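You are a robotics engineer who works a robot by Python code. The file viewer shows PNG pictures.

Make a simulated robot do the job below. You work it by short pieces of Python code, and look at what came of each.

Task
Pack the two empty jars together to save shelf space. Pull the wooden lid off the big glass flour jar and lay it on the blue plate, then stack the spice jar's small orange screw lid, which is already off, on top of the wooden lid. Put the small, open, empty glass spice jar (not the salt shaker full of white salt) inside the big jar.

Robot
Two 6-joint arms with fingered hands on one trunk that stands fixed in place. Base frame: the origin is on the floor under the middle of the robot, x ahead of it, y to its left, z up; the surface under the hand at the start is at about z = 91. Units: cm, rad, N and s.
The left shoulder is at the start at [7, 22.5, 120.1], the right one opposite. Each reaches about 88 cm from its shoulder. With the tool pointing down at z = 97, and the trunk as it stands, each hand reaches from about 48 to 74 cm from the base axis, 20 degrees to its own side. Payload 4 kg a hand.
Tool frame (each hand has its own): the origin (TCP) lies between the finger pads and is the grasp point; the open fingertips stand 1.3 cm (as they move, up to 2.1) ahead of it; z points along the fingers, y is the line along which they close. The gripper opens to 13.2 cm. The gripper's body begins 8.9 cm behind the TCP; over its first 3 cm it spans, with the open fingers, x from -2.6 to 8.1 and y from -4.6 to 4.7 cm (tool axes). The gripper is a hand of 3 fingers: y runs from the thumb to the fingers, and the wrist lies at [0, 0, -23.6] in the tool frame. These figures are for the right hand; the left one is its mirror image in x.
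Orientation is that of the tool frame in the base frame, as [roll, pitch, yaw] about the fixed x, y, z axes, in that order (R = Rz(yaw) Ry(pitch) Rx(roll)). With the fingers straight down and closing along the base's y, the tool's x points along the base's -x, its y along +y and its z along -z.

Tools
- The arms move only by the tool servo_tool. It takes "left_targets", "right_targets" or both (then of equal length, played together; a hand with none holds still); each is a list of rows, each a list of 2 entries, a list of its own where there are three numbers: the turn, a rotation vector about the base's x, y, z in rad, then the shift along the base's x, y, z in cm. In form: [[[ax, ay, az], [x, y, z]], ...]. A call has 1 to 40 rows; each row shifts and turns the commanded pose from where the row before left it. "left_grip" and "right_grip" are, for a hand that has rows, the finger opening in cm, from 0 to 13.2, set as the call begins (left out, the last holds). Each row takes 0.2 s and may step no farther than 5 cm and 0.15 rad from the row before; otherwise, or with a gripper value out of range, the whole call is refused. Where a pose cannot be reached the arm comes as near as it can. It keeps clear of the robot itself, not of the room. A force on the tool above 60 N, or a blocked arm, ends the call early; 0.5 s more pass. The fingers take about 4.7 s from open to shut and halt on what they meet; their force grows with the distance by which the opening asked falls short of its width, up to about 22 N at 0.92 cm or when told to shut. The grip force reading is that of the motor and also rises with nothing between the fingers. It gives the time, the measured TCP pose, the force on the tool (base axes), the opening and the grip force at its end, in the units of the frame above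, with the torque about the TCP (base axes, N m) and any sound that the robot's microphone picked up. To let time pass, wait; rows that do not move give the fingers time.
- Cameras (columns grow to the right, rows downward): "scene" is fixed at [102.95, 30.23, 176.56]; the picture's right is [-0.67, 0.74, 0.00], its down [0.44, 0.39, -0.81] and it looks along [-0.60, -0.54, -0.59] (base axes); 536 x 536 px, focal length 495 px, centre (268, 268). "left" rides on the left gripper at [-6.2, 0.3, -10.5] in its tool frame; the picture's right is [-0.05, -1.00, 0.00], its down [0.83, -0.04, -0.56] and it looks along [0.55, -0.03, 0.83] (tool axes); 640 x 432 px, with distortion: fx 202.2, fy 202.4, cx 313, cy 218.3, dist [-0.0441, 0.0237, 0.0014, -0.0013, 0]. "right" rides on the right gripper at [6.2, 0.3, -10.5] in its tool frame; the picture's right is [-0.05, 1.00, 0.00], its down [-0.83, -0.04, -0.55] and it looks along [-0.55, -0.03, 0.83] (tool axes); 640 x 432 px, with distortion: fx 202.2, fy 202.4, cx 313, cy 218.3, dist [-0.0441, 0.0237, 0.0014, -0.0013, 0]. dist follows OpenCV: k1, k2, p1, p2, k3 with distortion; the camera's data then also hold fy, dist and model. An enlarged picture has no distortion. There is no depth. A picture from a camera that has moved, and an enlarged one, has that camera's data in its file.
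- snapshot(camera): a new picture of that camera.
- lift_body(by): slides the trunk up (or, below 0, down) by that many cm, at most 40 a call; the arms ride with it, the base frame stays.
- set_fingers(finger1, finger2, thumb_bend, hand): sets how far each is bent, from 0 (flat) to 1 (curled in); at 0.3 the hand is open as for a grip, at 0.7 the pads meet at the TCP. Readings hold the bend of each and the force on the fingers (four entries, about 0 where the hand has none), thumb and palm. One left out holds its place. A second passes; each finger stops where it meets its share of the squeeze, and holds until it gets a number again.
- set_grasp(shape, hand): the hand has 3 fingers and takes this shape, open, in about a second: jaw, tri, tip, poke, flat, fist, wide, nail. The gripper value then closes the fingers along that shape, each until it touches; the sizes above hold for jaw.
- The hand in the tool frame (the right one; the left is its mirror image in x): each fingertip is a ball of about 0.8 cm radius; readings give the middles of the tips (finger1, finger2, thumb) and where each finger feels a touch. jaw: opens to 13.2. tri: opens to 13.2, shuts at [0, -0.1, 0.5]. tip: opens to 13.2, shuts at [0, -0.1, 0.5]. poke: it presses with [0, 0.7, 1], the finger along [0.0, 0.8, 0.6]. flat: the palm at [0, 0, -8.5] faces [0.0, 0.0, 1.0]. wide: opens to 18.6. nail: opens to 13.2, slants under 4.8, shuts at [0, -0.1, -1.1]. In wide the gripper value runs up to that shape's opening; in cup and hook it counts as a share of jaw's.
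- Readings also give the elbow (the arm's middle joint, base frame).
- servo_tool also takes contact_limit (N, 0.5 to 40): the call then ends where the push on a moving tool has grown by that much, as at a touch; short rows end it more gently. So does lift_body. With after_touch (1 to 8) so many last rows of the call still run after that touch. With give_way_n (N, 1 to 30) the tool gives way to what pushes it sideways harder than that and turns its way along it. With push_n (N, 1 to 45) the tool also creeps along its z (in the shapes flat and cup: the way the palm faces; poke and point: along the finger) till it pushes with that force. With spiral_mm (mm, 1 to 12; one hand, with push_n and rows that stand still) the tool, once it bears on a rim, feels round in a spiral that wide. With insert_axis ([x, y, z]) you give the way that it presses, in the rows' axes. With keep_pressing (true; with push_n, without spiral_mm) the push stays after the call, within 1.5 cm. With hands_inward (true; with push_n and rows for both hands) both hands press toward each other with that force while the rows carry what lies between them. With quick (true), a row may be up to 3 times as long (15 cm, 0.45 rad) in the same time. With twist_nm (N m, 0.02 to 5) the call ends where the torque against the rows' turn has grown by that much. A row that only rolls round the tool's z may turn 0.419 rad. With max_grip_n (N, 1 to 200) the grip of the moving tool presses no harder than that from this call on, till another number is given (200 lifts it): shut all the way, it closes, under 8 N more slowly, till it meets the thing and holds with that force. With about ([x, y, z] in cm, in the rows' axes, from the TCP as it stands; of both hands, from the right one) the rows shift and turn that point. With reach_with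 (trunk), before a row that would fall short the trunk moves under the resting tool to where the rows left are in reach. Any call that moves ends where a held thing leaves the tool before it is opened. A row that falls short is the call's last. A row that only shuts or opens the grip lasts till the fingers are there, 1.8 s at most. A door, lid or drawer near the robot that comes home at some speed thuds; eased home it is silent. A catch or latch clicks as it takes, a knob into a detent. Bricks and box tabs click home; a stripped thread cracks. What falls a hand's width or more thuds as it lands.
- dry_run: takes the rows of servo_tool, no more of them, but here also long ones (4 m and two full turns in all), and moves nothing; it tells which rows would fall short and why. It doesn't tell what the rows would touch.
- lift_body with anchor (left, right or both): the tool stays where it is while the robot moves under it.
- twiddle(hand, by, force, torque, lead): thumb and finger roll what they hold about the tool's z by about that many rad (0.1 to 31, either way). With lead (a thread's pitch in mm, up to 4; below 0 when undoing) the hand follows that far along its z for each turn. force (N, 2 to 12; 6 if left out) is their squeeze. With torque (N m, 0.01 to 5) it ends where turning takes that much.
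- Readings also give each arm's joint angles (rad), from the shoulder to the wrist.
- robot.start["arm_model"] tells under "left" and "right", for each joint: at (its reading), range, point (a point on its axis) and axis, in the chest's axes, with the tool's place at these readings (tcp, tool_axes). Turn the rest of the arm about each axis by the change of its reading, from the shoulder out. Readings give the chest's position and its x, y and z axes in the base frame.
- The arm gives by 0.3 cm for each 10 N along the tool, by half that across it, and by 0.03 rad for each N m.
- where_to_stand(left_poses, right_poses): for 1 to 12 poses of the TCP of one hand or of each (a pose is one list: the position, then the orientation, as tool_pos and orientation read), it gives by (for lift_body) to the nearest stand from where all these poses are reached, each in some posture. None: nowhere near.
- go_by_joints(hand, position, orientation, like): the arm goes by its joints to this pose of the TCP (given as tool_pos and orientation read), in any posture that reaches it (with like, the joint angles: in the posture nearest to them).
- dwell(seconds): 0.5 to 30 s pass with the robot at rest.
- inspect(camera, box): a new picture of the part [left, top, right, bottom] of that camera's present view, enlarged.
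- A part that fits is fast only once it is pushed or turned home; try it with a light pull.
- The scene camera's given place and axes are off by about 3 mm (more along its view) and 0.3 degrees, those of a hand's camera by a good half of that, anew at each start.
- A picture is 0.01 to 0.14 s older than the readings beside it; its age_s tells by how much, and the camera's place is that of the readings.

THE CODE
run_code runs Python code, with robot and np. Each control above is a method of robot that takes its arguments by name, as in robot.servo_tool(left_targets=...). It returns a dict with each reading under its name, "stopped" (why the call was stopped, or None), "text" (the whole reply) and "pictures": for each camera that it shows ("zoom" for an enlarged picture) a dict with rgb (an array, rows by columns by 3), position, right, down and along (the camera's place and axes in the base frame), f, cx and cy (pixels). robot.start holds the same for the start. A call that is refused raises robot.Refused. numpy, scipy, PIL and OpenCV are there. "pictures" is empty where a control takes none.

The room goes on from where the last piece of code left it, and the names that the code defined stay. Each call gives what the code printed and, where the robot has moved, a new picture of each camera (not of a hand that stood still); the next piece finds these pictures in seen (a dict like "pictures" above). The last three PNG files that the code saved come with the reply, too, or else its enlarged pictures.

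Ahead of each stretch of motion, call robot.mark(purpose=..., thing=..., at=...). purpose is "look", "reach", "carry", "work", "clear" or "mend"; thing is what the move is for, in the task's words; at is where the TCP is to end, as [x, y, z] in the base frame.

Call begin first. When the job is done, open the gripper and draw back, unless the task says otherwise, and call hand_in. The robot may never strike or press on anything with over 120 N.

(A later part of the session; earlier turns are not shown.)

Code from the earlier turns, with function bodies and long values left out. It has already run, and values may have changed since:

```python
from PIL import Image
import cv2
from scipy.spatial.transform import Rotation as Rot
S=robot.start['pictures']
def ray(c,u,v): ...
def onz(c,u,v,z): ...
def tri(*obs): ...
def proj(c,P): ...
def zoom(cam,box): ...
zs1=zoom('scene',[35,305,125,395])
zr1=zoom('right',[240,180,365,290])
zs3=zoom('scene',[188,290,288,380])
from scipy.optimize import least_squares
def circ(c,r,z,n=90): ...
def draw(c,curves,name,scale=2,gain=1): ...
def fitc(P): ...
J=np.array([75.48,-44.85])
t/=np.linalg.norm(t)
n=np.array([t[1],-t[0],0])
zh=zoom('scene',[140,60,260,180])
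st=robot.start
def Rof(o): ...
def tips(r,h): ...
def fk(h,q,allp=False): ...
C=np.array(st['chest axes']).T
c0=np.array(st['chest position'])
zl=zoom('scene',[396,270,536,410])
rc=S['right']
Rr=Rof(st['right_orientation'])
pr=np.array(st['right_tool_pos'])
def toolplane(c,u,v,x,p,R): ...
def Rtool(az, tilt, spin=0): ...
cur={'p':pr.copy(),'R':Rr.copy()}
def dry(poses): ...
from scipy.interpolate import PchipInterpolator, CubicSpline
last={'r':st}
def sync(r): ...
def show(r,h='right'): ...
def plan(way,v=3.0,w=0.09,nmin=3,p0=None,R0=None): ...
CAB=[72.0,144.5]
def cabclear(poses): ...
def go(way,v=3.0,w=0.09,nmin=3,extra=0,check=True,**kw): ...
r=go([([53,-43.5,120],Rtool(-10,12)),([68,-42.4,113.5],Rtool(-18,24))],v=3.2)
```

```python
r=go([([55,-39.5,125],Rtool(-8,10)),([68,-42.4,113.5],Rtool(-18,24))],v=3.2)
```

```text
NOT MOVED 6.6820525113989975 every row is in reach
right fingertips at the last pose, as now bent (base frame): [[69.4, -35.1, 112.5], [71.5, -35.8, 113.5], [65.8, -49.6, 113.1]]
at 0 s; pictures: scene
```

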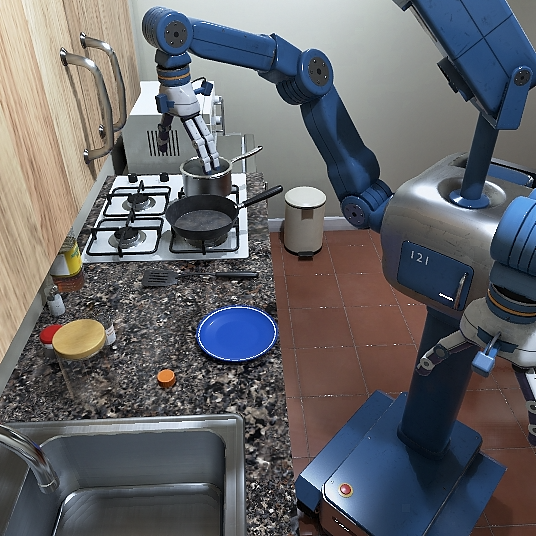

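```python
way=[([55,-37.5,123],Rtool(-8,10)),([68,-42.4,113.5],Rtool(-18,24))]
rows,poses=plan(way,3.2)
print(cabclear(poses)); print([(round(n@(p-23.6*R[:,2]),1),round(t@(p-23.6*R[:,2]),1),round((p-23.6*R[:,2])[2],1)) for p,R in poses])
r=go(way,v=3.2)
```

```text
[ 8.4   9.21  9.96 10.39 10.51 10.29  9.73  8.92  8.28  8.08  8.45  9.21
  9.75]
[(np.float64(63.6), np.float64(0.2), np.float64(158.8)), (np.float64(62.8), np.float64(1.9), np.float64(157.0)), (np.float64(62.0), np.float64(3.9), np.float64(154.7)), (np.float64(61.6), np.float64(5.7), np.float64(152.5)), (np.float64(61.5), np.float64(7.3), np.float64(150.3)), (np.float64(61.7), np.float64(8.6), np.float64(148.1)), (np.float64(62.3), np.float64(9.7), np.float64(146.0)), (np.float64(63.1), np.float64(10.6), np.float64(143.9)), (np.float64(64.2), np.float64(11.5), np.float64(141.8)), (np.float64(65.5), np.float64(12.3), np.float64(139.7)), (np.float64(67.2), np.float64(12.9), np.float64(137.6)), (np.float64(68.7), np.float64(13.2), np.float64(135.9)), (np.float64(69.6), np.float64(13.4), np.float64(135.1))]
rows 13 cupboard 8.1 aim [ 68.  -42.4 113.5] [3.142, 0.419, 2.827]
t 3.8 stopped None
   tool_pos [67.88, -42.45, 113.49]
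   orientation [3.14, 0.422, 2.83]
   contact_force [0.8, -0.2, 0.2]
   torque [0.03, -0.01, 0.0]
   finger_gap 13.16
   grasp_force 0.1
   bend [0.3, 0.3, 0.3]
   finger forces [0.1, 0.0, 0.0, 0.1, 0.0, 0.0]
   fingertips [[1.23, 7.37, 0.46], [-1.22, 7.35, 0.51], [-0.02, -7.45, 0.33]]
   joint angles [2.578, 0.403, 0.0, 1.312, -0.466, -0.819, -1.306]
   elbow [25.4, -35.27, 143.59]
   tips(base) [[69.25, -35.15, 112.58], [71.39, -35.86, 113.54], [65.75, -49.59, 113.19]]
  * right joints allow a turn about the tool's z of [4.363, -1.571]
at 4 s; pictures: scene, right
```

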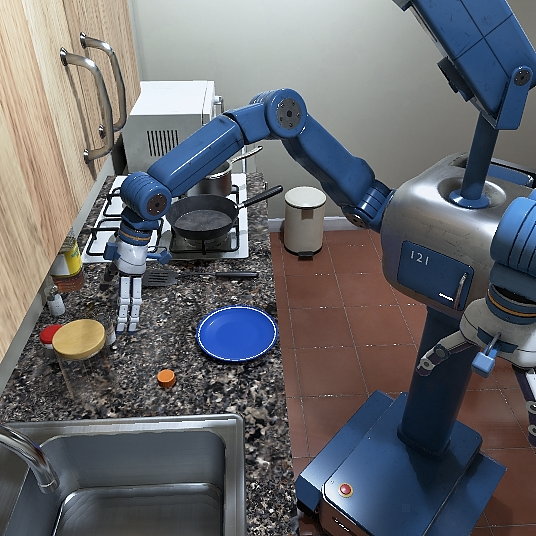

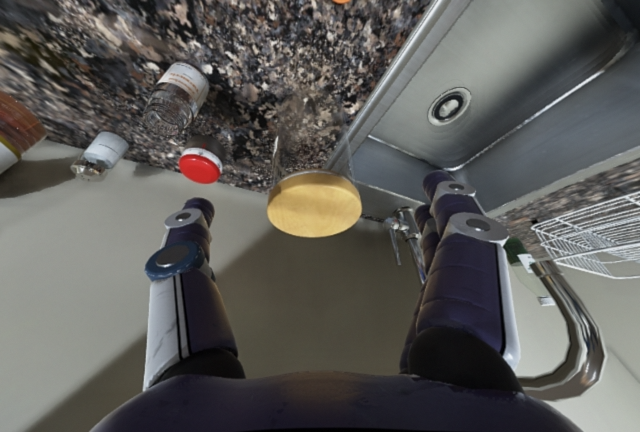

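```python
r=last['r']; print(r['chest position'],r['chest axes'])
P,T=fk('right',r['right_joint angles']); print(np.array(r['chest axes']).T@P+r['chest position'])
zr3=zoom('right',[250,150,380,250]); zr4=zoom('right',[120,45,250,195]); zs5=zoom('scene',[45,265,165,385])
draw(zr3,[circ(J,4.95,108.48),circ(J,4.95,107.15)],'a.png')
SP=np.array([64.55,-57.4])
draw(zr4,[circ(SP,1.65,100.74),circ(SP,2.1,91),circ(SP,2.1,98.2)],'b.png')
def balls(c,P,rad=0.8):
    a=np.linspace(0,6.28,40)[:,None]
    return np.vstack([p+rad*(np.cos(a)*c['right']+np.sin(a)*c['down']) for p in P])
draw(zs5,[balls(zs5,tips(r,'right'))],'c.png')
```

```text
[2.28, 0.01, 120.06] [[0.9998, 0.0002, -0.0189], [-0.0002, 1.0, 0.0], [0.0189, 0.0, 0.9998]]
[ 65.7  -42.36 114.78]
at 4 s; pictures: a.png, b.png, c.png
```

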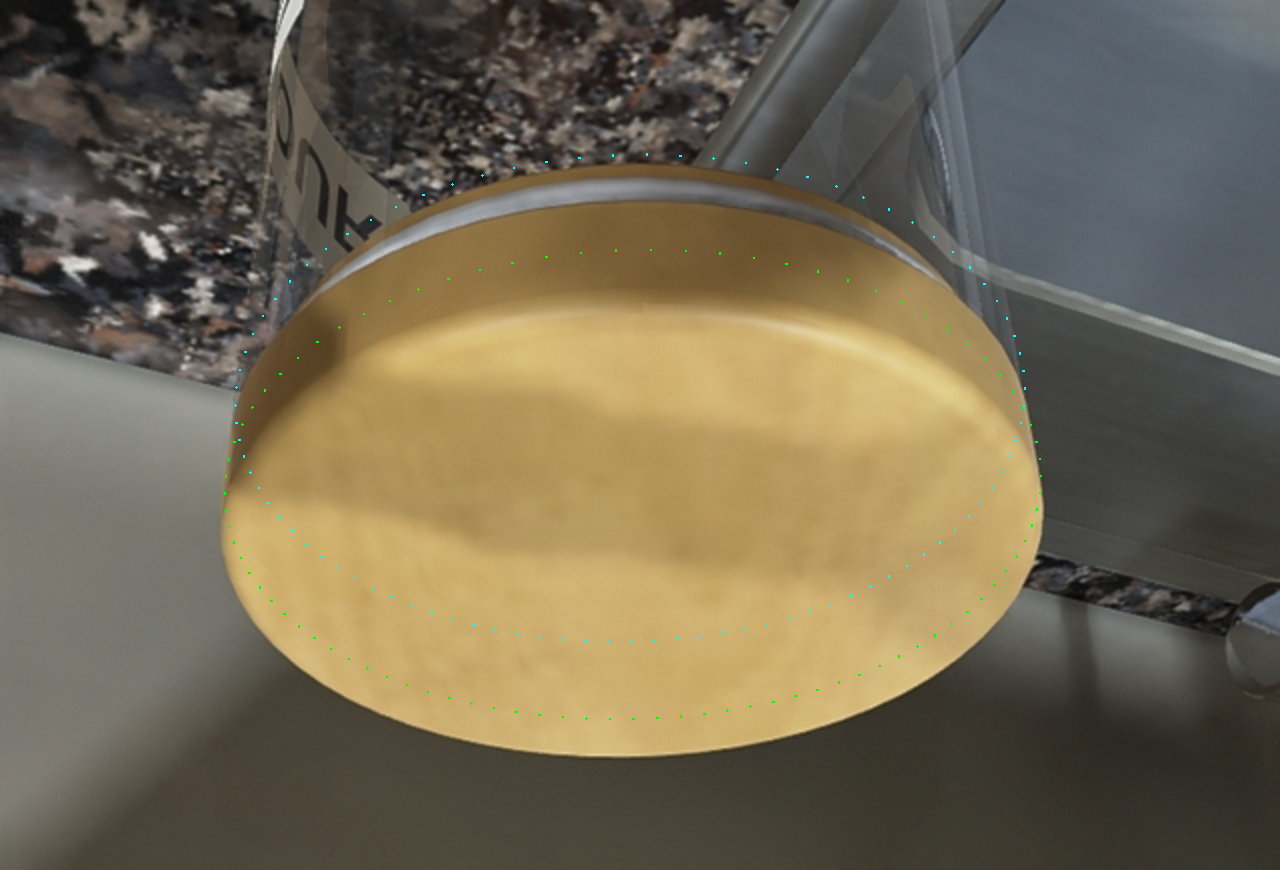

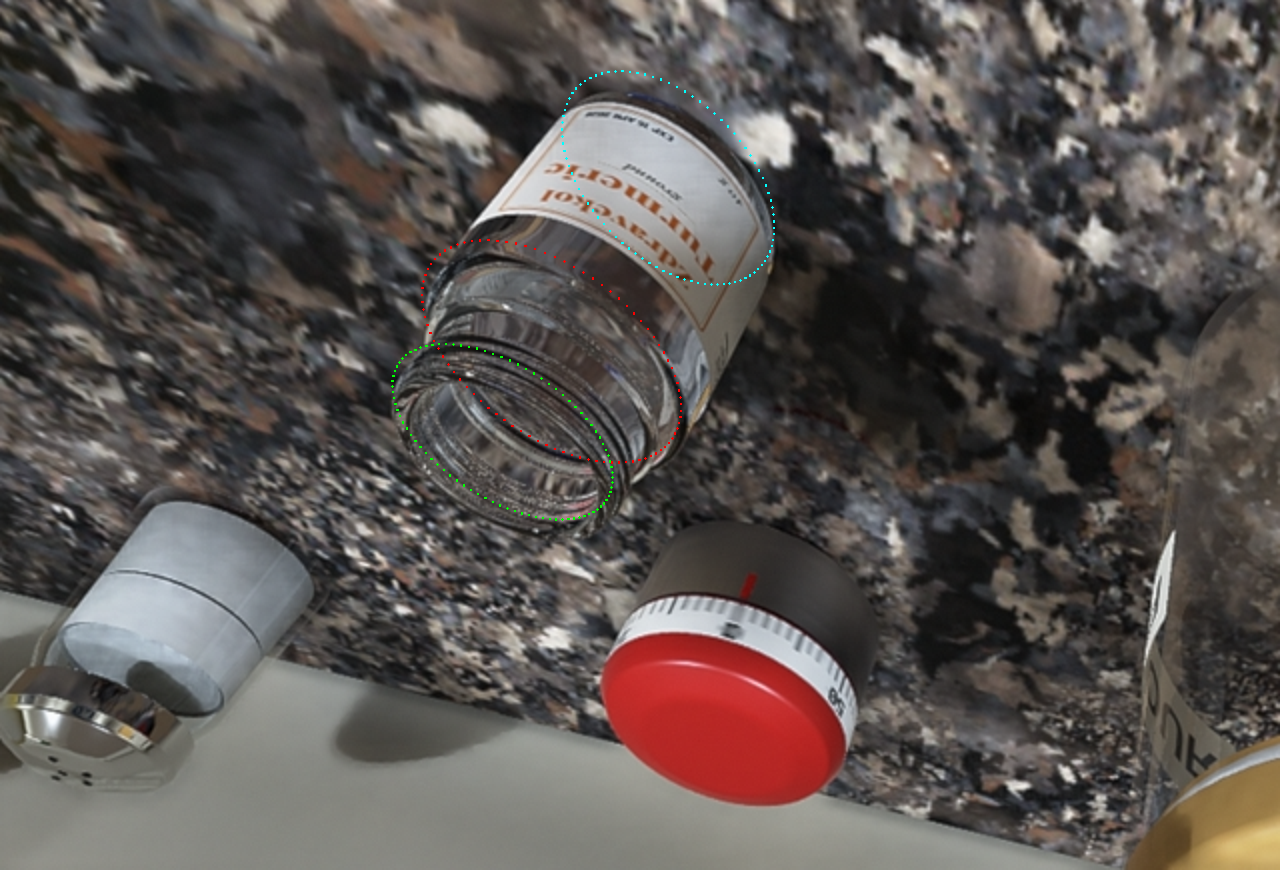

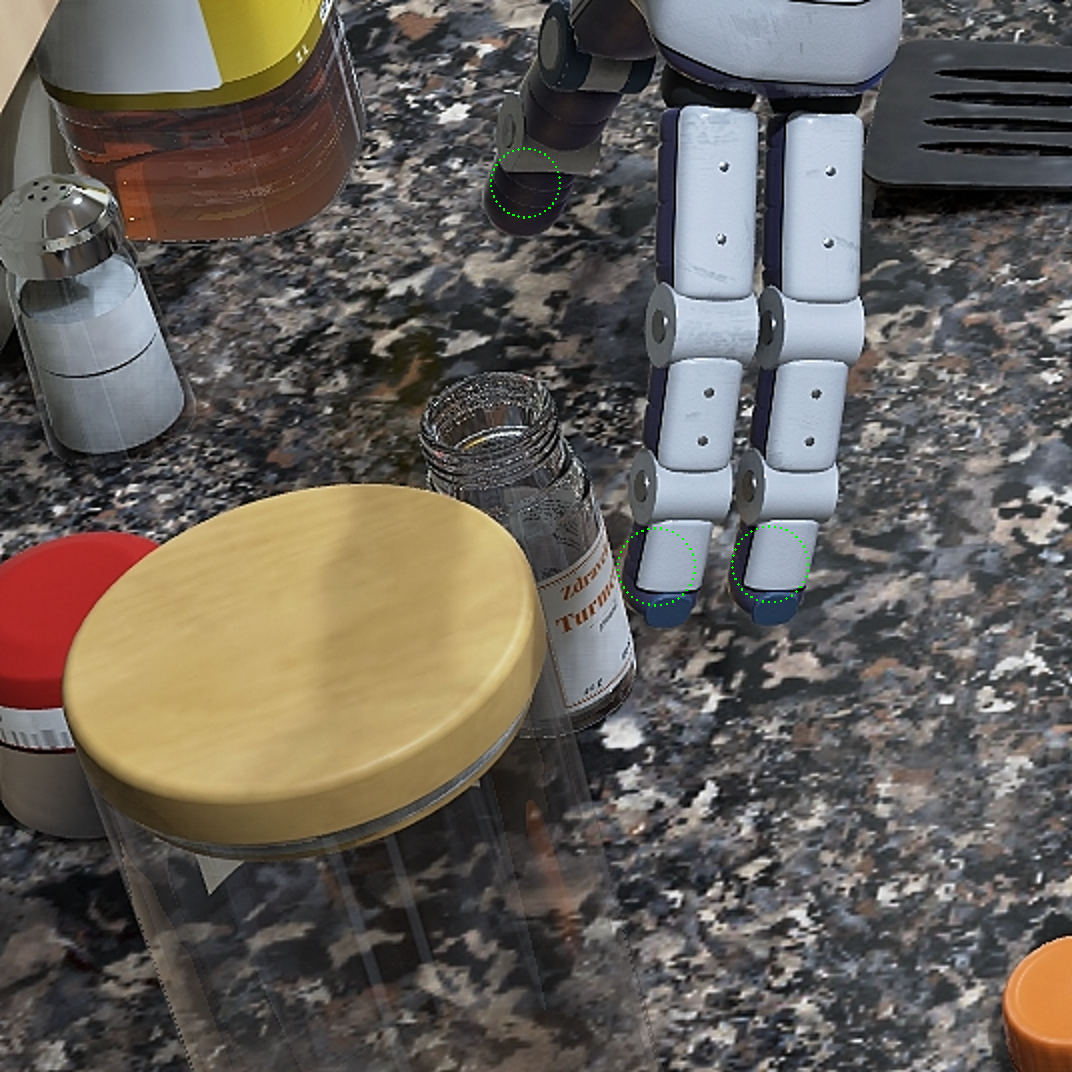

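```python
def corr(c,dx=0.0,dy=0.0040):
    c=dict(c); c['cx']=c['cx']+dx*c['f']; c['cy']=c['cy']+dy*c['f']; return c
print(zs5['f'], 8/zs5['f'], 9/zh['f'], 8/zl['f'])
def hull(c,P): return cv2.convexHull(proj(c,P).astype(np.float32))
def sd(c,P,pts):
    q=proj(c,P); a=np.linspace(0,2*np.pi,720,endpoint=False); D=np.stack([np.cos(a),np.sin(a)],1)
    h=(q@D.T).max(0); return (np.array(pts)@D.T-h).max(1)
def lidpts(x):
    cx,cy,zt,zb,rr=x; e=0.25
    return np.vstack([circ([cx,cy],rr-e+e*np.cos(a),zt-e+e*np.sin(a),180) for a in np.linspace(0,np.pi/2,6)]+[circ([cx,cy],rr,zb,180)])
def contour(c):
    hsv=cv2.cvtColor(c['rgb'],cv2.COLOR_RGB2HSV); rgb=c['rgb'].astype(int)
    m=((hsv[...,0]>13)&(hsv[...,0]<28)&(rgb[...,0]-rgb[...,2]>45)).astype(np.uint8)
    m=cv2.morphologyEx(m,cv2.MORPH_OPEN,cv2.getStructuringElement(cv2.MORPH_ELLIPSE,(21,21)))
    cs,_=cv2.findContours(m,cv2.RETR_EXTERNAL,cv2.CHAIN_APPROX_NONE); k=max(cs,key=cv2.contourArea)[:,0,:].astype(float)
    return k[np.linspace(0,len(k)-1,80).astype(int)]+0.5
obs=[(zr3,contour(zr3),1.0),(zr1,contour(zr1),0.5),(corr(zs1),contour(zs1),0.4)]
for use in ([0,1],[0,2],[0,1,2],[0]):
    def res(x): return np.concatenate([ (sd(obs[i][0],lidpts(x),obs[i][1])+0.5)/obs[i][0]['f']*np.linalg.norm(obs[i][0]['position']-[75,-45,108])*obs[i][2] for i in use])
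    s=least_squares(res,[75.5,-44.85,108.9,107.6,4.95],loss='soft_l1',f_scale=0.03,diff_step=1e-4); print(use,s.x,np.abs(s.fun).mean())
```

```text
2210.5 0.0036190907034607555 0.00407147704139335 0.00422230432258405
[0, 1] [ 75.1  -44.75 109.48 108.08   4.82] 0.061071722635321526
[0, 2] [ 75.33 -44.81 109.35 107.91   4.87] 0.02518182328793464
[0, 1, 2] [ 75.3  -44.81 109.34 107.92   4.87] 0.056537014423476604
[0] [ 75.52 -44.88 109.22 107.77   4.93] 0.007509329258309895
at 4 s; pictures: none, as the robot has not moved
```

```python
x=[75.52,-44.88,109.22,107.77,4.93]
for (c,k,_),nm in zip(obs,['a.png','b.png','c.png']):
    draw(c,[circ(x[:2],x[4]-0.07,x[2]-0.07),circ(x[:2],x[4],x[3]),circ(x[:2],x[4],91),np.array([onz(c,u-.5,v-.5,100) for u,v in k])],nm)
```

```text
at 4 s; pictures: a.png, b.png, c.png
```

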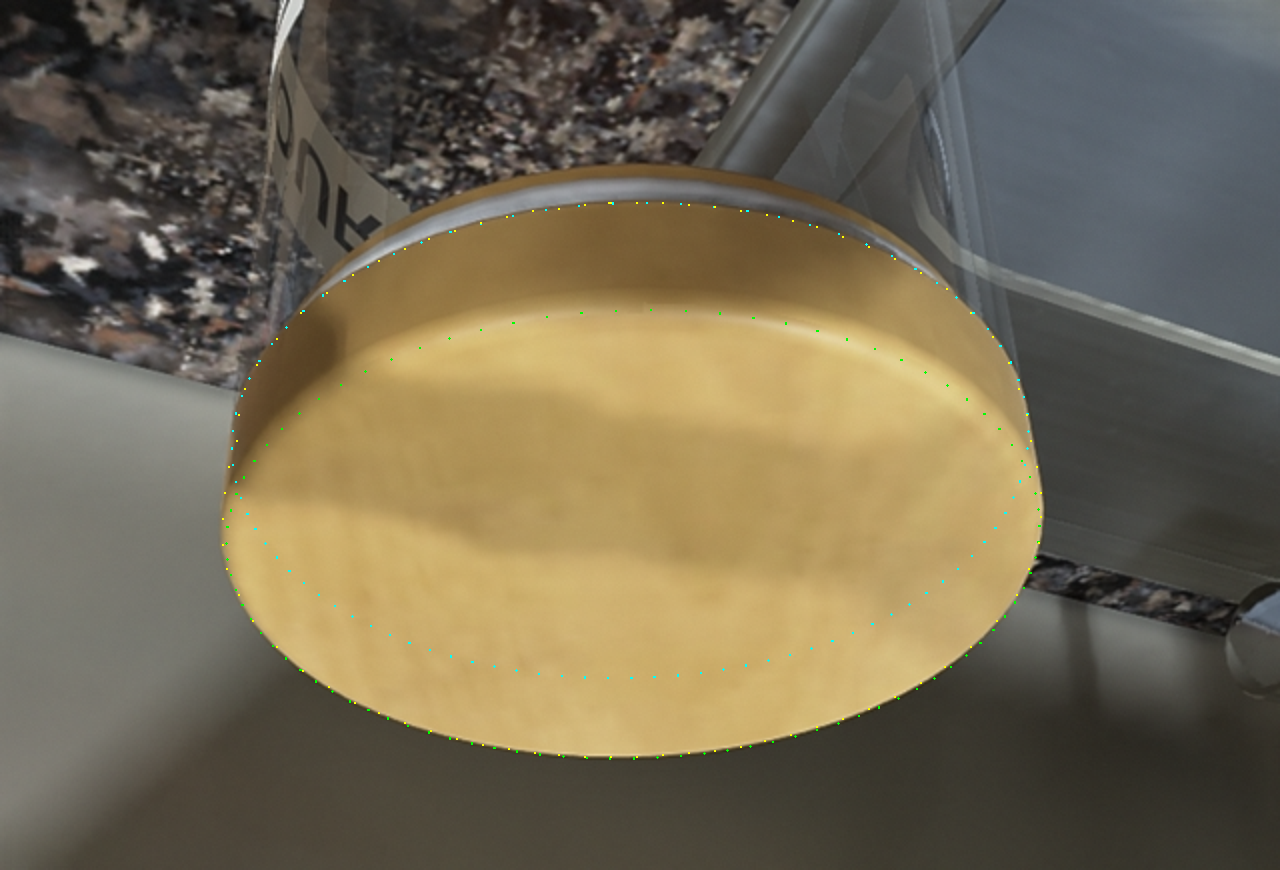

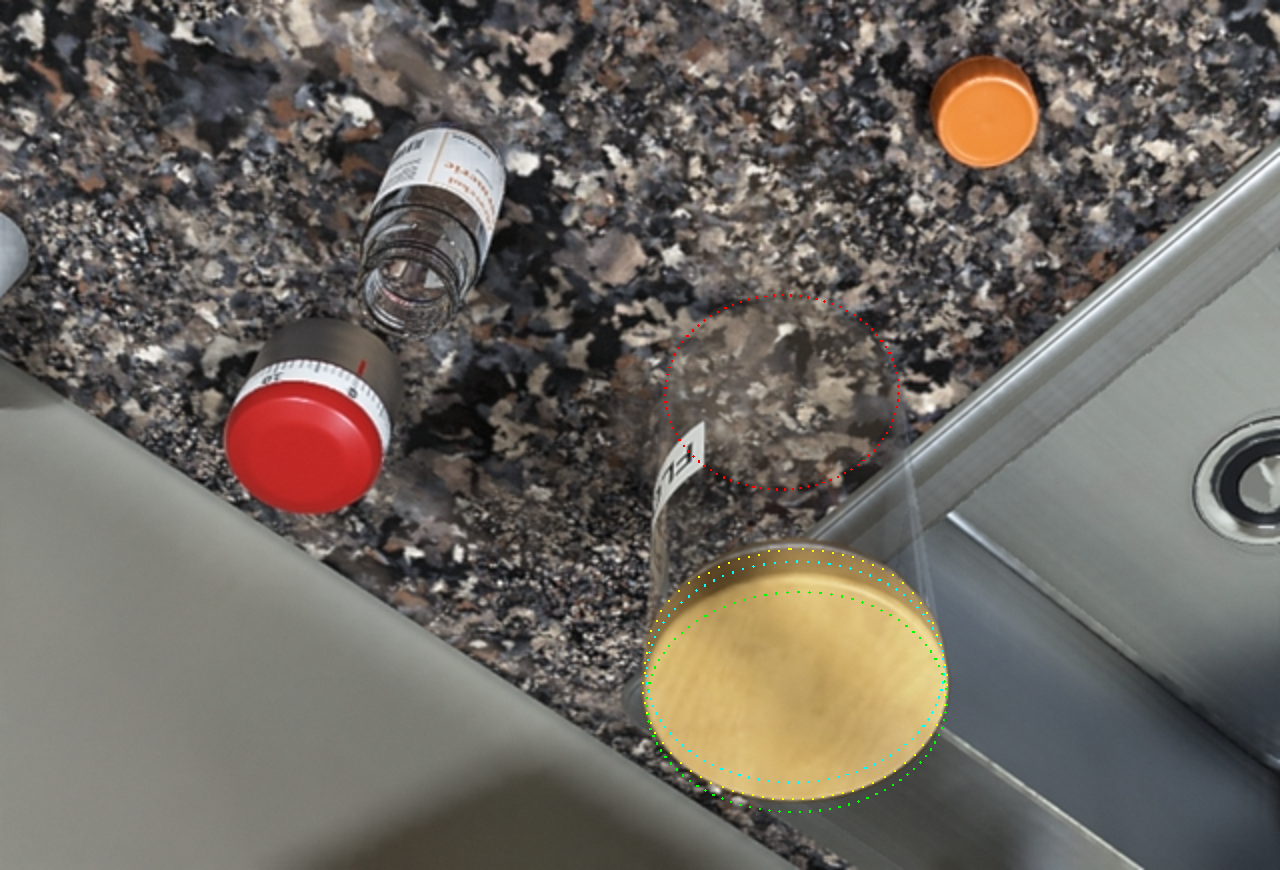

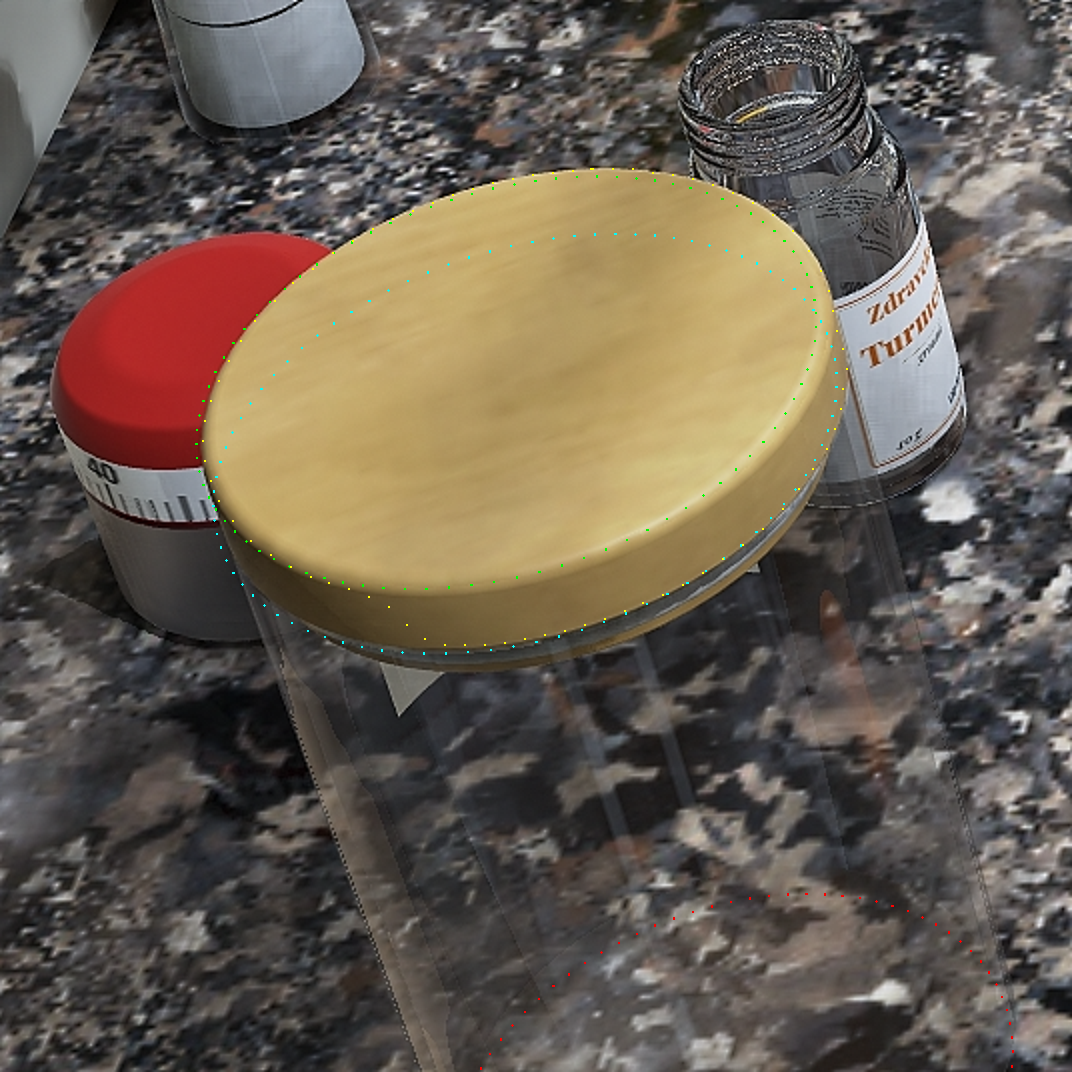

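```python
J=np.array([75.45,-44.85]); RL=Rtool(-18,24)
r=go([([72.6,-43.9,111.9],RL),([75.1,-44.7,109.6],RL)],v=2.0,right_grip=11.4,extra=1)
zr5=zoom('right',[170,110,470,300]); zs6=zoom('scene',[30,290,140,400])
x=[75.45,-44.85,109.27,107.83,4.92]
for c,nm in ((zr5,'a.png'),(corr(zs6),'b.png')):
    draw(c,[circ(x[:2],x[4]-0.07,x[2]-0.07),circ(x[:2],x[4],x[3]),balls(c,tips(r,'right'))],nm)
```

```text
rows 6 cupboard 9.7 aim [ 75.1 -44.7 109.6] [3.142, 0.419, 2.827]
t 5.7 stopped None
   tool_pos [74.95, -44.6, 109.49]
   orientation [-3.139, 0.415, 2.833]
   contact_force [0.2, -0.3, 0.0]
   torque [-0.02, -0.02, 0.01]
   finger_gap 11.35
   grasp_force 0.1
   bend [0.36, 0.36, 0.36]
   finger forces [0.0, 0.0, 0.0, 0.1, 0.0, 0.0]
   fingertips [[1.2, 6.52, 0.46], [-1.15, 6.52, 0.49], [-0.02, -6.47, 0.38]]
   joint angles [2.229, 0.351, 0.0, 0.84, -0.251, -0.932, -1.482]
   elbow [32.88, -33.46, 136.27]
   tips(base) [[76.07, -38.11, 108.57], [78.13, -38.77, 109.49], [73.14, -50.82, 109.17]]
  * right joints allow a turn about the tool's z of [4.538, -1.396]
at 6 s; pictures: scene, right, a.png, b.png
```

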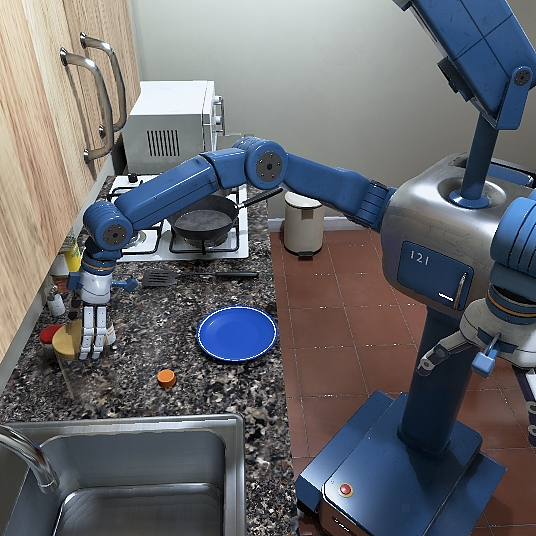

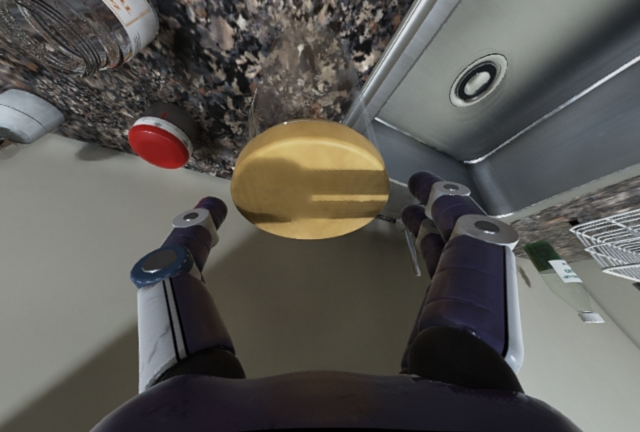

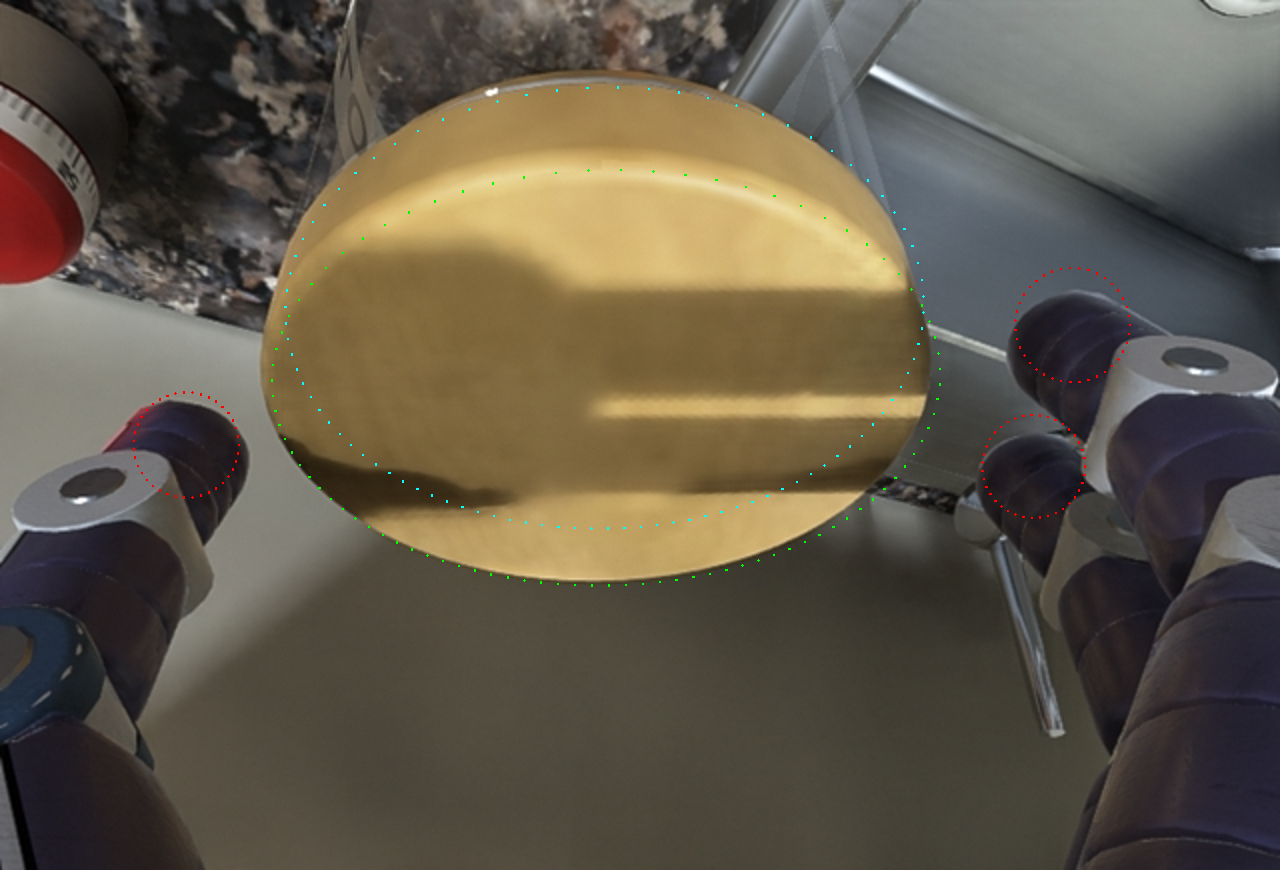

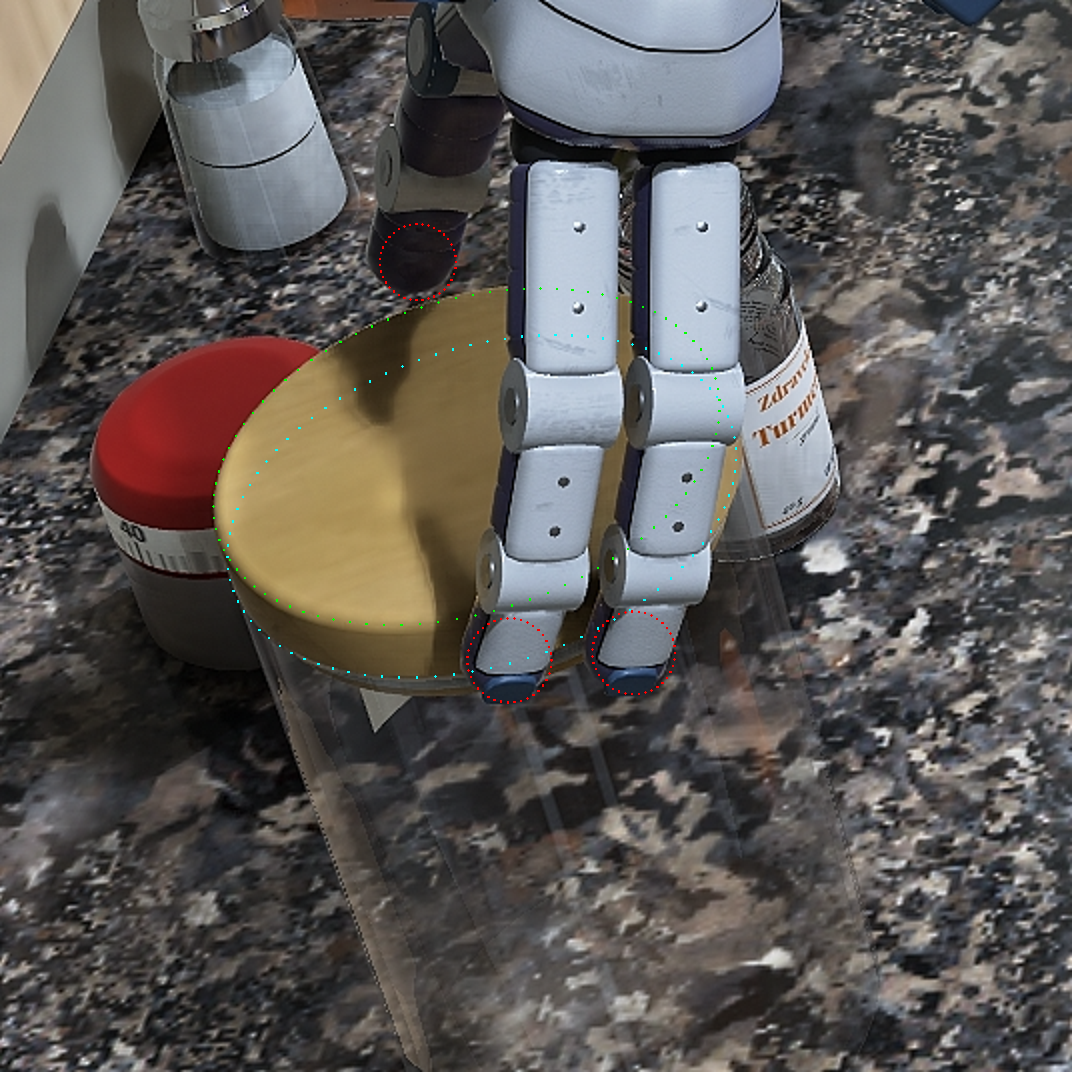

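```python
Z=[[0,0,0],[0,0,0]]
r=go([(cur['p']+[0.1,-0.27,-0.5],RL)],nmin=2,extra=0)
r=robot.servo_tool(right_targets=[Z],right_grip=8.6); last['r']=r; show(r)
zr5=zoom('right',[170,110,470,300]); zs6=zoom('scene',[30,300,160,430])
```

```text
rows 2 cupboard 13.6 aim [ 75.2  -44.97 109.1 ] [3.142, 0.419, 2.827]
t 7.2 stopped None
   tool_pos [75.06, -44.82, 109.11]
   orientation [-3.138, 0.414, 2.832]
   contact_force [0.2, 0.3, -0.3]
   torque [-0.02, -0.04, -0.02]
   finger_gap 11.35
   grasp_force 0.0
   bend [0.36, 0.36, 0.36]
   finger forces [0.1, 0.0, 0.0, 0.1, 0.0, 0.0]
   fingertips [[1.2, 6.52, 0.46], [-1.15, 6.52, 0.49], [-0.02, -6.47, 0.38]]
   joint angles [2.217, 0.354, 0.0, 0.834, -0.248, -0.925, -1.487]
   elbow [32.98, -33.52, 135.97]
   tips(base) [[76.18, -38.34, 108.18], [78.25, -39.0, 109.1], [73.24, -51.03, 108.79]]
  * right joints allow a turn about the tool's z of [4.538, -1.396]
t 8.5 stopped None
   tool_pos [75.09, -44.79, 109.13]
   orientation [-3.139, 0.414, 2.831]
   contact_force [0.3, 0.7, 0.0]
   torque [0.08, -0.03, 0.01]
   finger_gap 9.03
   grasp_force 15.6
   bend [0.44, 0.43, 0.44]
   finger forces [9.9, 9.9, 0.1, 0.1, 18.9, 0.0]
   fingertips [[1.13, 5.2, 0.58], [-1.2, 5.24, 0.55], [-0.01, -5.72, 0.5]]
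   joint angles [2.215, 0.354, 0.0, 0.833, -0.246, -0.925, -1.487]
   elbow [33.04, -33.89, 135.8]
   tips(base) [[75.92, -39.6, 108.13], [77.95, -40.21, 109.1], [73.54, -50.3, 108.69]]
  * left_mean force [-0.04, -0.07, 0.18]
  * right_mean force [-0.29, 0.6, -0.05]
  * right_touch [[1.07, 4.75, 0.6], [-1.09, 4.67, 0.64], [-0.16, -5.13, 0.37]]
  * right joints allow a turn about the tool's z of [4.538, -1.396]
at 8 s; pictures: scene, right, 040_zoom.png, 041_zoom.png
```

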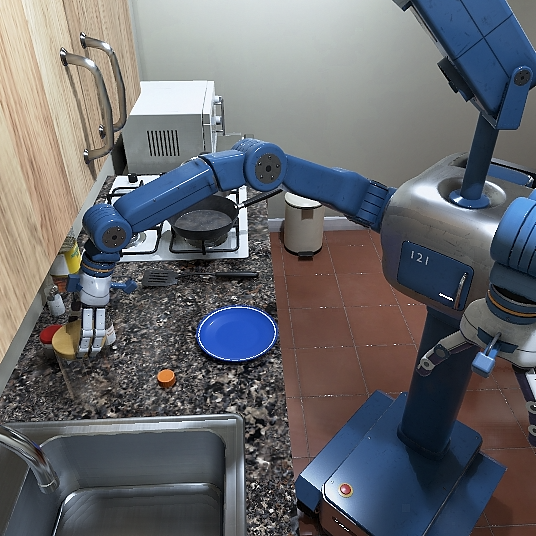

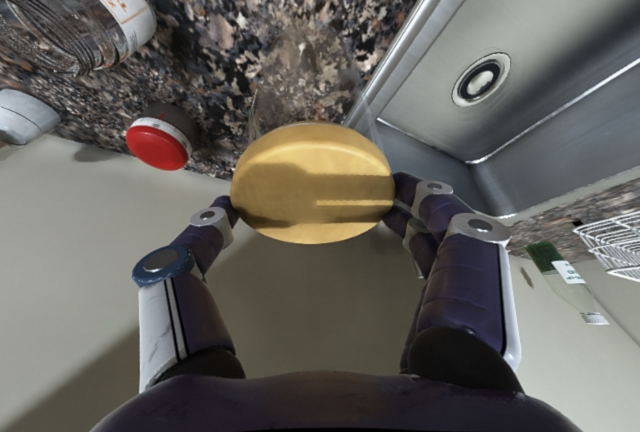

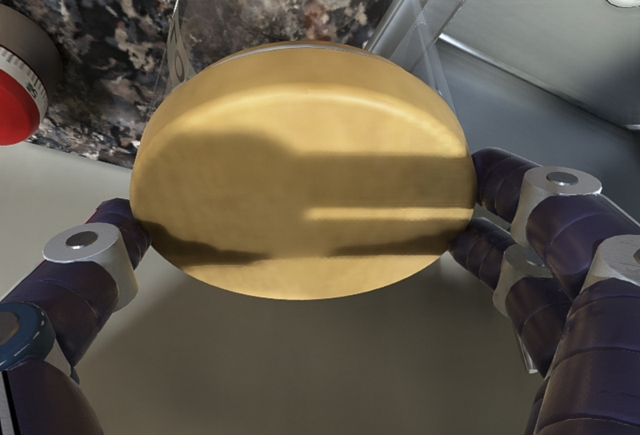

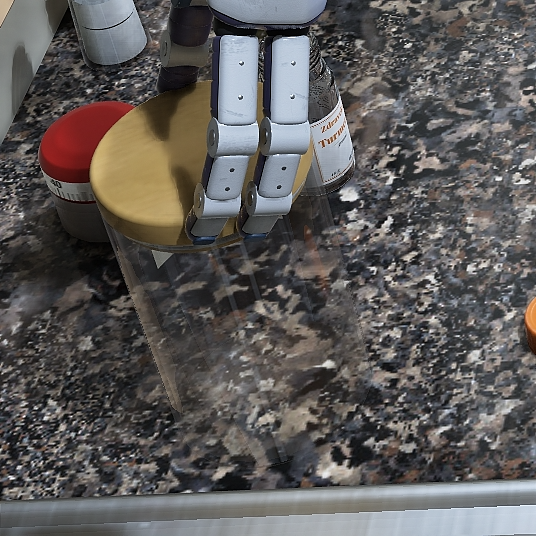

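```python
zs6a=zs6
robot.mark(purpose='work',thing='wooden lid of the big glass flour jar',at=[75.2,-45,112])
r=go([(cur['p']+[0,0,1.0],RL)],nmin=6,extra=3)
zs6=zoom('scene',[30,300,160,430]); Image.fromarray(np.hstack([zs6a['rgb'],zs6['rgb']])).save('a.png')
zr5=zoom('right',[200,20,430,250]); Image.fromarray(zr5['rgb']).save('b.png')
```

```text
rows 6 cupboard 12.8 aim [ 75.2  -44.97 110.1 ] [3.142, 0.419, 2.827]
t 10.4 stopped None
   tool_pos [75.27, -44.95, 110.05]
   orientation [-3.137, 0.414, 2.831]
   contact_force [-0.1, -0.2, 0.0]
   torque [-0.01, -0.01, 0.01]
   finger_gap 8.9
   grasp_force 7.5
   bend [0.44, 0.44, 0.42]
   finger forces [4.2, 4.1, 0.0, 0.0, 8.2, 0.1]
   fingertips [[1.15, 5.17, 0.44], [-1.16, 5.21, 0.47], [-0.02, -5.74, 0.46]]
   joint angles [2.22, 0.353, 0.0, 0.81, -0.244, -0.951, -1.491]
   elbow [32.67, -33.68, 135.93]
   tips(base) [[76.02, -39.76, 109.16], [78.06, -40.38, 110.06], [73.7, -50.48, 109.66]]
  * left_mean force [0.25, -0.07, -0.25]
  * right_mean force [-0.01, 0.1, -0.66]
  * right_touch [[1.05, 4.62, 0.58], [-1.09, 4.59, 0.48], [-0.13, -5.09, 0.33]]
  * right joints allow a turn about the tool's z of [4.538, -1.396]
  * heard pop
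at 10 s; pictures: scene, right, a.png, b.png
```

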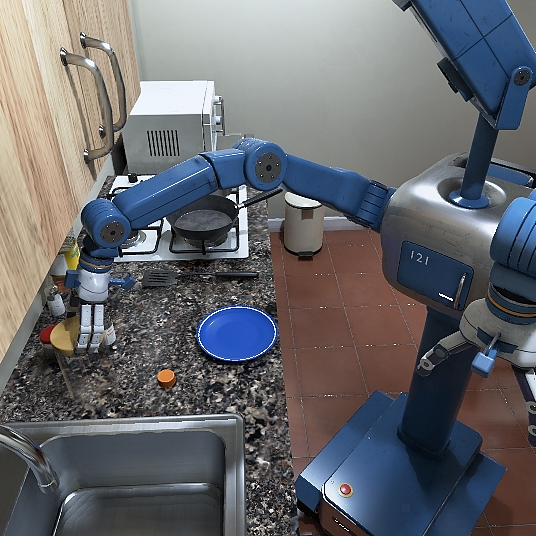

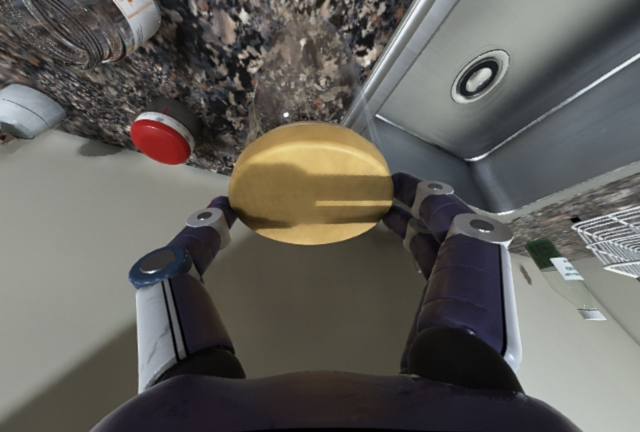

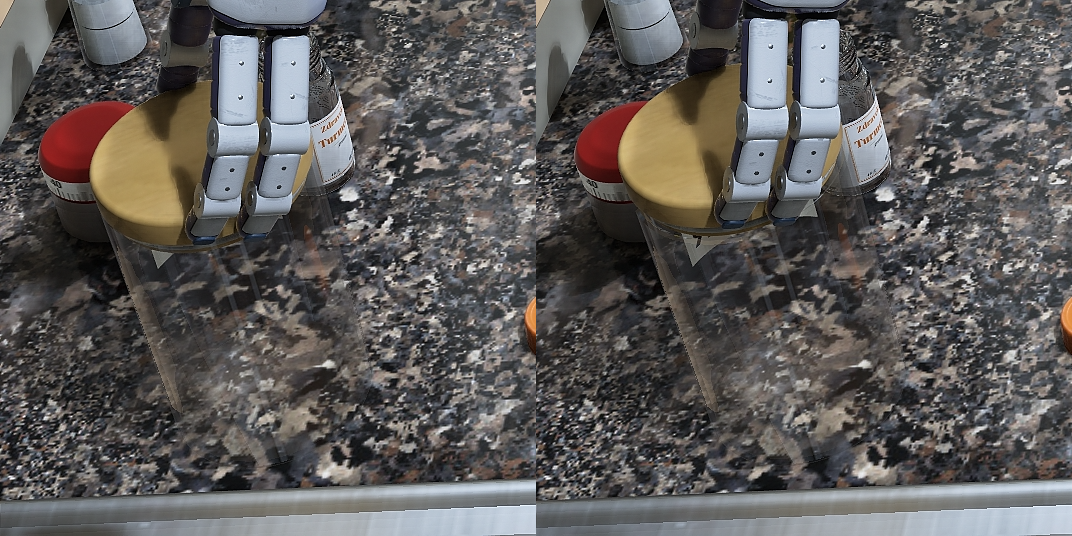

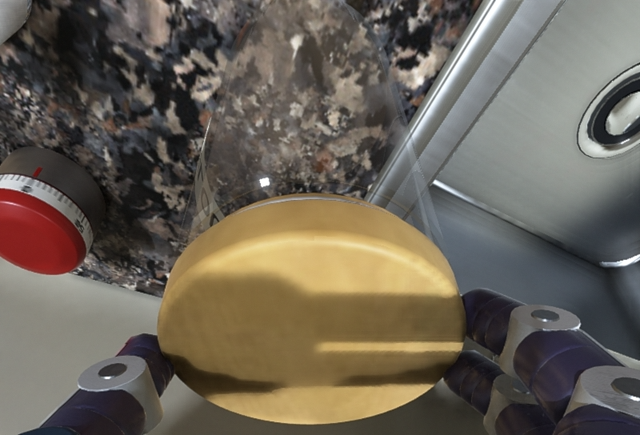

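```python
for z in (93,93.5,94):
    print('plate',z,fitc([onz(corr(zs3),u,v,z) for u,v in [(45,268),(275,108),(482,250),(260,410)]]))
PL=np.array([42.1,-35.0])
lid_in_tool=RL.T@(np.array([75.4,-44.97,108.6])-np.array([75.09,-44.79,109.13])); print(lid_in_tool)
p0=cur['p']
for az in (-18,0,20,40):
    Rp=Rtool(az,24); off=Rp@lid_in_tool
    e=np.r_[PL-off[:2],96.5]
    way=[(p0+[-0.1,0,2.2],RL),([64,-41.5,112.3],RL),(e+[3,-1,6],Rp),(e,Rp),(e-[0,0,3],Rp)]
    rows,poses=plan(way); print(az,len(rows),cabclear(poses).min(),robot.dry_run(right_targets=rows)['text'])
```

```text
plate 93 (array([ 41.73, -35.41]), np.float64(9.99050439395214))
plate 93.5 (array([ 42.1 , -35.02]), np.float64(9.93072397034063))
plate 94 (array([ 42.46, -34.62]), np.float64(9.870943546729324))
[-0.1  -0.08  0.63]
-18 17 10.640327199634612 right hand would fall short: row 11, 12, 14 (row 11: joint 1 at its end (1 is at the shoulder); short by 2.1 cm and 0.0 rad; another posture of the arm reaches the last pose; with reach_with the robot looks for a place from which the rows are in reach)
right fingertips at the last pose, as now bent (base frame): [[42.5, -29.6, 92.5], [44.6, -30.3, 93.5], [40.1, -40.4, 93.1]]
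0 17 10.640327199634612 right hand would fall short: row 10, 11, 12, 13, 14 (row 10: joint 1 at its end (1 is at the shoulder); short by 1.1 cm and 0.017 rad; the last pose is in reach with the trunk moved by 10.0 cm; with reach_with the robot looks for a place from which the rows are in reach)
right fingertips at the last pose, as now bent (base frame): [[40.8, -29.7, 92.5], [43.0, -29.7, 93.5], [41.9, -40.7, 93.1]]
20 17 10.640327199634612 right hand would fall short: row 10, 11, 12, 13, 14 (row 10: joint 1 at its end (1 is at the shoulder); short by 2.1 cm and 0.087 rad; no clear posture reaches the last pose from here; it does with the tool turned by [-0.227, 0.122, -0.07] rad about the base axes; with reach_with the robot looks for a place from which the rows are in reach)
right fingertips at the last pose, as now bent (base frame): [[39.1, -30.4, 92.5], [41.1, -29.7, 93.5], [43.8, -40.4, 93.1]]
40 21 10.640327199634612 right hand would fall short: row 12, 13, 14, 15, 16, 17, 18 (row 12: joint 1 at its end (1 is at the shoulder); short by 1.4 cm and 0.087 rad; no clear posture reaches the last pose from here; it does with the tool turned by [-0.175, 0.209, 0.0] rad about the base axes; with reach_with the robot looks for a place from which the rows are in reach)
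right fingertips at the last pose, as now bent (base frame): [[37.7, -31.7, 92.5], [39.4, -30.3, 93.5], [45.6, -39.5, 93.1]]
at 10 s; pictures: scene
```

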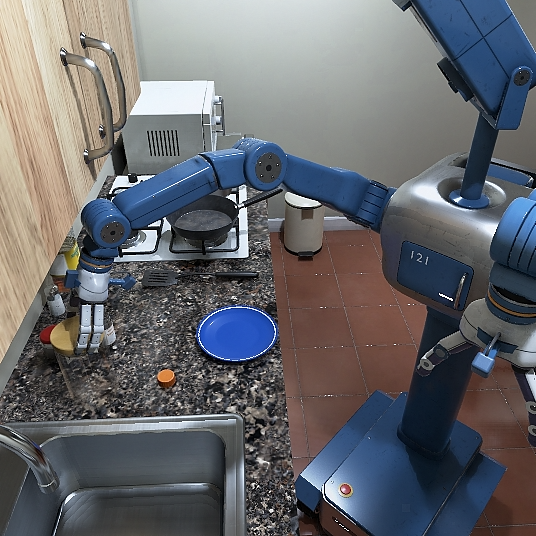

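```python
Ry=Rot.from_euler('y',0.019).as_matrix()
def fkb(q,dz=0):
    P,T,pts=fk('right',q,True); f=lambda p:Ry@(C@p+c0+[0,0,dz]); return f(P),Ry@C@T,np.array([f(p) for p in pts])
def ik(p,R,q0,dz=0):
    def res(x):
        P,T,_=fkb(np.r_[x[:2],0,x[2:]],dz); return np.r_[P-p,20*Rot.from_matrix(T@R.T).as_rotvec()]
    s=least_squares(res,np.delete(q0,2)); return np.r_[s.x[:2],0,s.x[2:]],np.linalg.norm(s.fun)
def ikpath(poses,dz=0,q=None):
    q=np.array(last['r']['right_joint angles']) if q is None else q;out=[]
    for p,R in poses:
        q,e=ik(p,R,q,dz);out.append(np.r_[q,e])
    return np.array(out)
print(fkb(last['r']['right_joint angles'])[0],last['r']['right_tool_pos'])
for az in (-18,-40,-60):
    Rp=Rtool(az,24); off=Rp@lid_in_tool
    e=np.r_[PL-off[:2],96.3]
    way=[(p0+[-0.1,0,2.2],RL),([65,-41.8,112.0],RL),(e+[8,-1.5,3.5],Rtool(az*0.85-18*.15,24)),(e,Rp),(e-[0,0,2.6],Rp)]
    rows,poses=plan(way); Q=ikpath(poses); print(az,len(rows),Q.min(0),Q.max(0),robot.dry_run(right_targets=rows)['text'])
```

```text
[ 75.16 -44.9  110.14] [75.27, -44.95, 110.05]
-18 17 [ 2.23  0.35  0.    0.78 -2.13 -1.44 -1.49  0.  ] [ 3.11  1.57  0.    2.51 -0.24 -0.61 -0.21  0.75] right hand would fall short: row 15 (row 15: joint 1 at its end (1 is at the shoulder); short by 0.7 cm and 0.0 rad; another posture of the arm reaches the last pose; with reach_with the robot looks for a place from which the rows are in reach)
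right fingertips at the last pose, as now bent (base frame): [[42.5, -29.6, 92.8], [44.6, -30.2, 93.7], [40.1, -40.3, 93.3]]
-40 17 [ 2.23  0.35  0.    0.78 -2.03 -0.98 -1.49  0.  ] [ 2.85  0.77  0.    2.49 -0.24 -0.61  0.61  0.  ] every row is in reach
right fingertips at the last pose, as now bent (base frame): [[44.5, -30.1, 92.7], [46.2, -31.5, 93.7], [38.2, -39.2, 93.3]]
-60 17 [ 2.23  0.35  0.    0.78 -1.79 -0.98 -1.49  0.  ] [ 2.78  0.47  0.    2.42 -0.24 -0.61  0.97  0.  ] every row is in reach
right fingertips at the last pose, as now bent (base frame): [[46.0, -31.3, 92.7], [47.1, -33.2, 93.7], [37.0, -37.7, 93.3]]
at 10 s; pictures: scene
```

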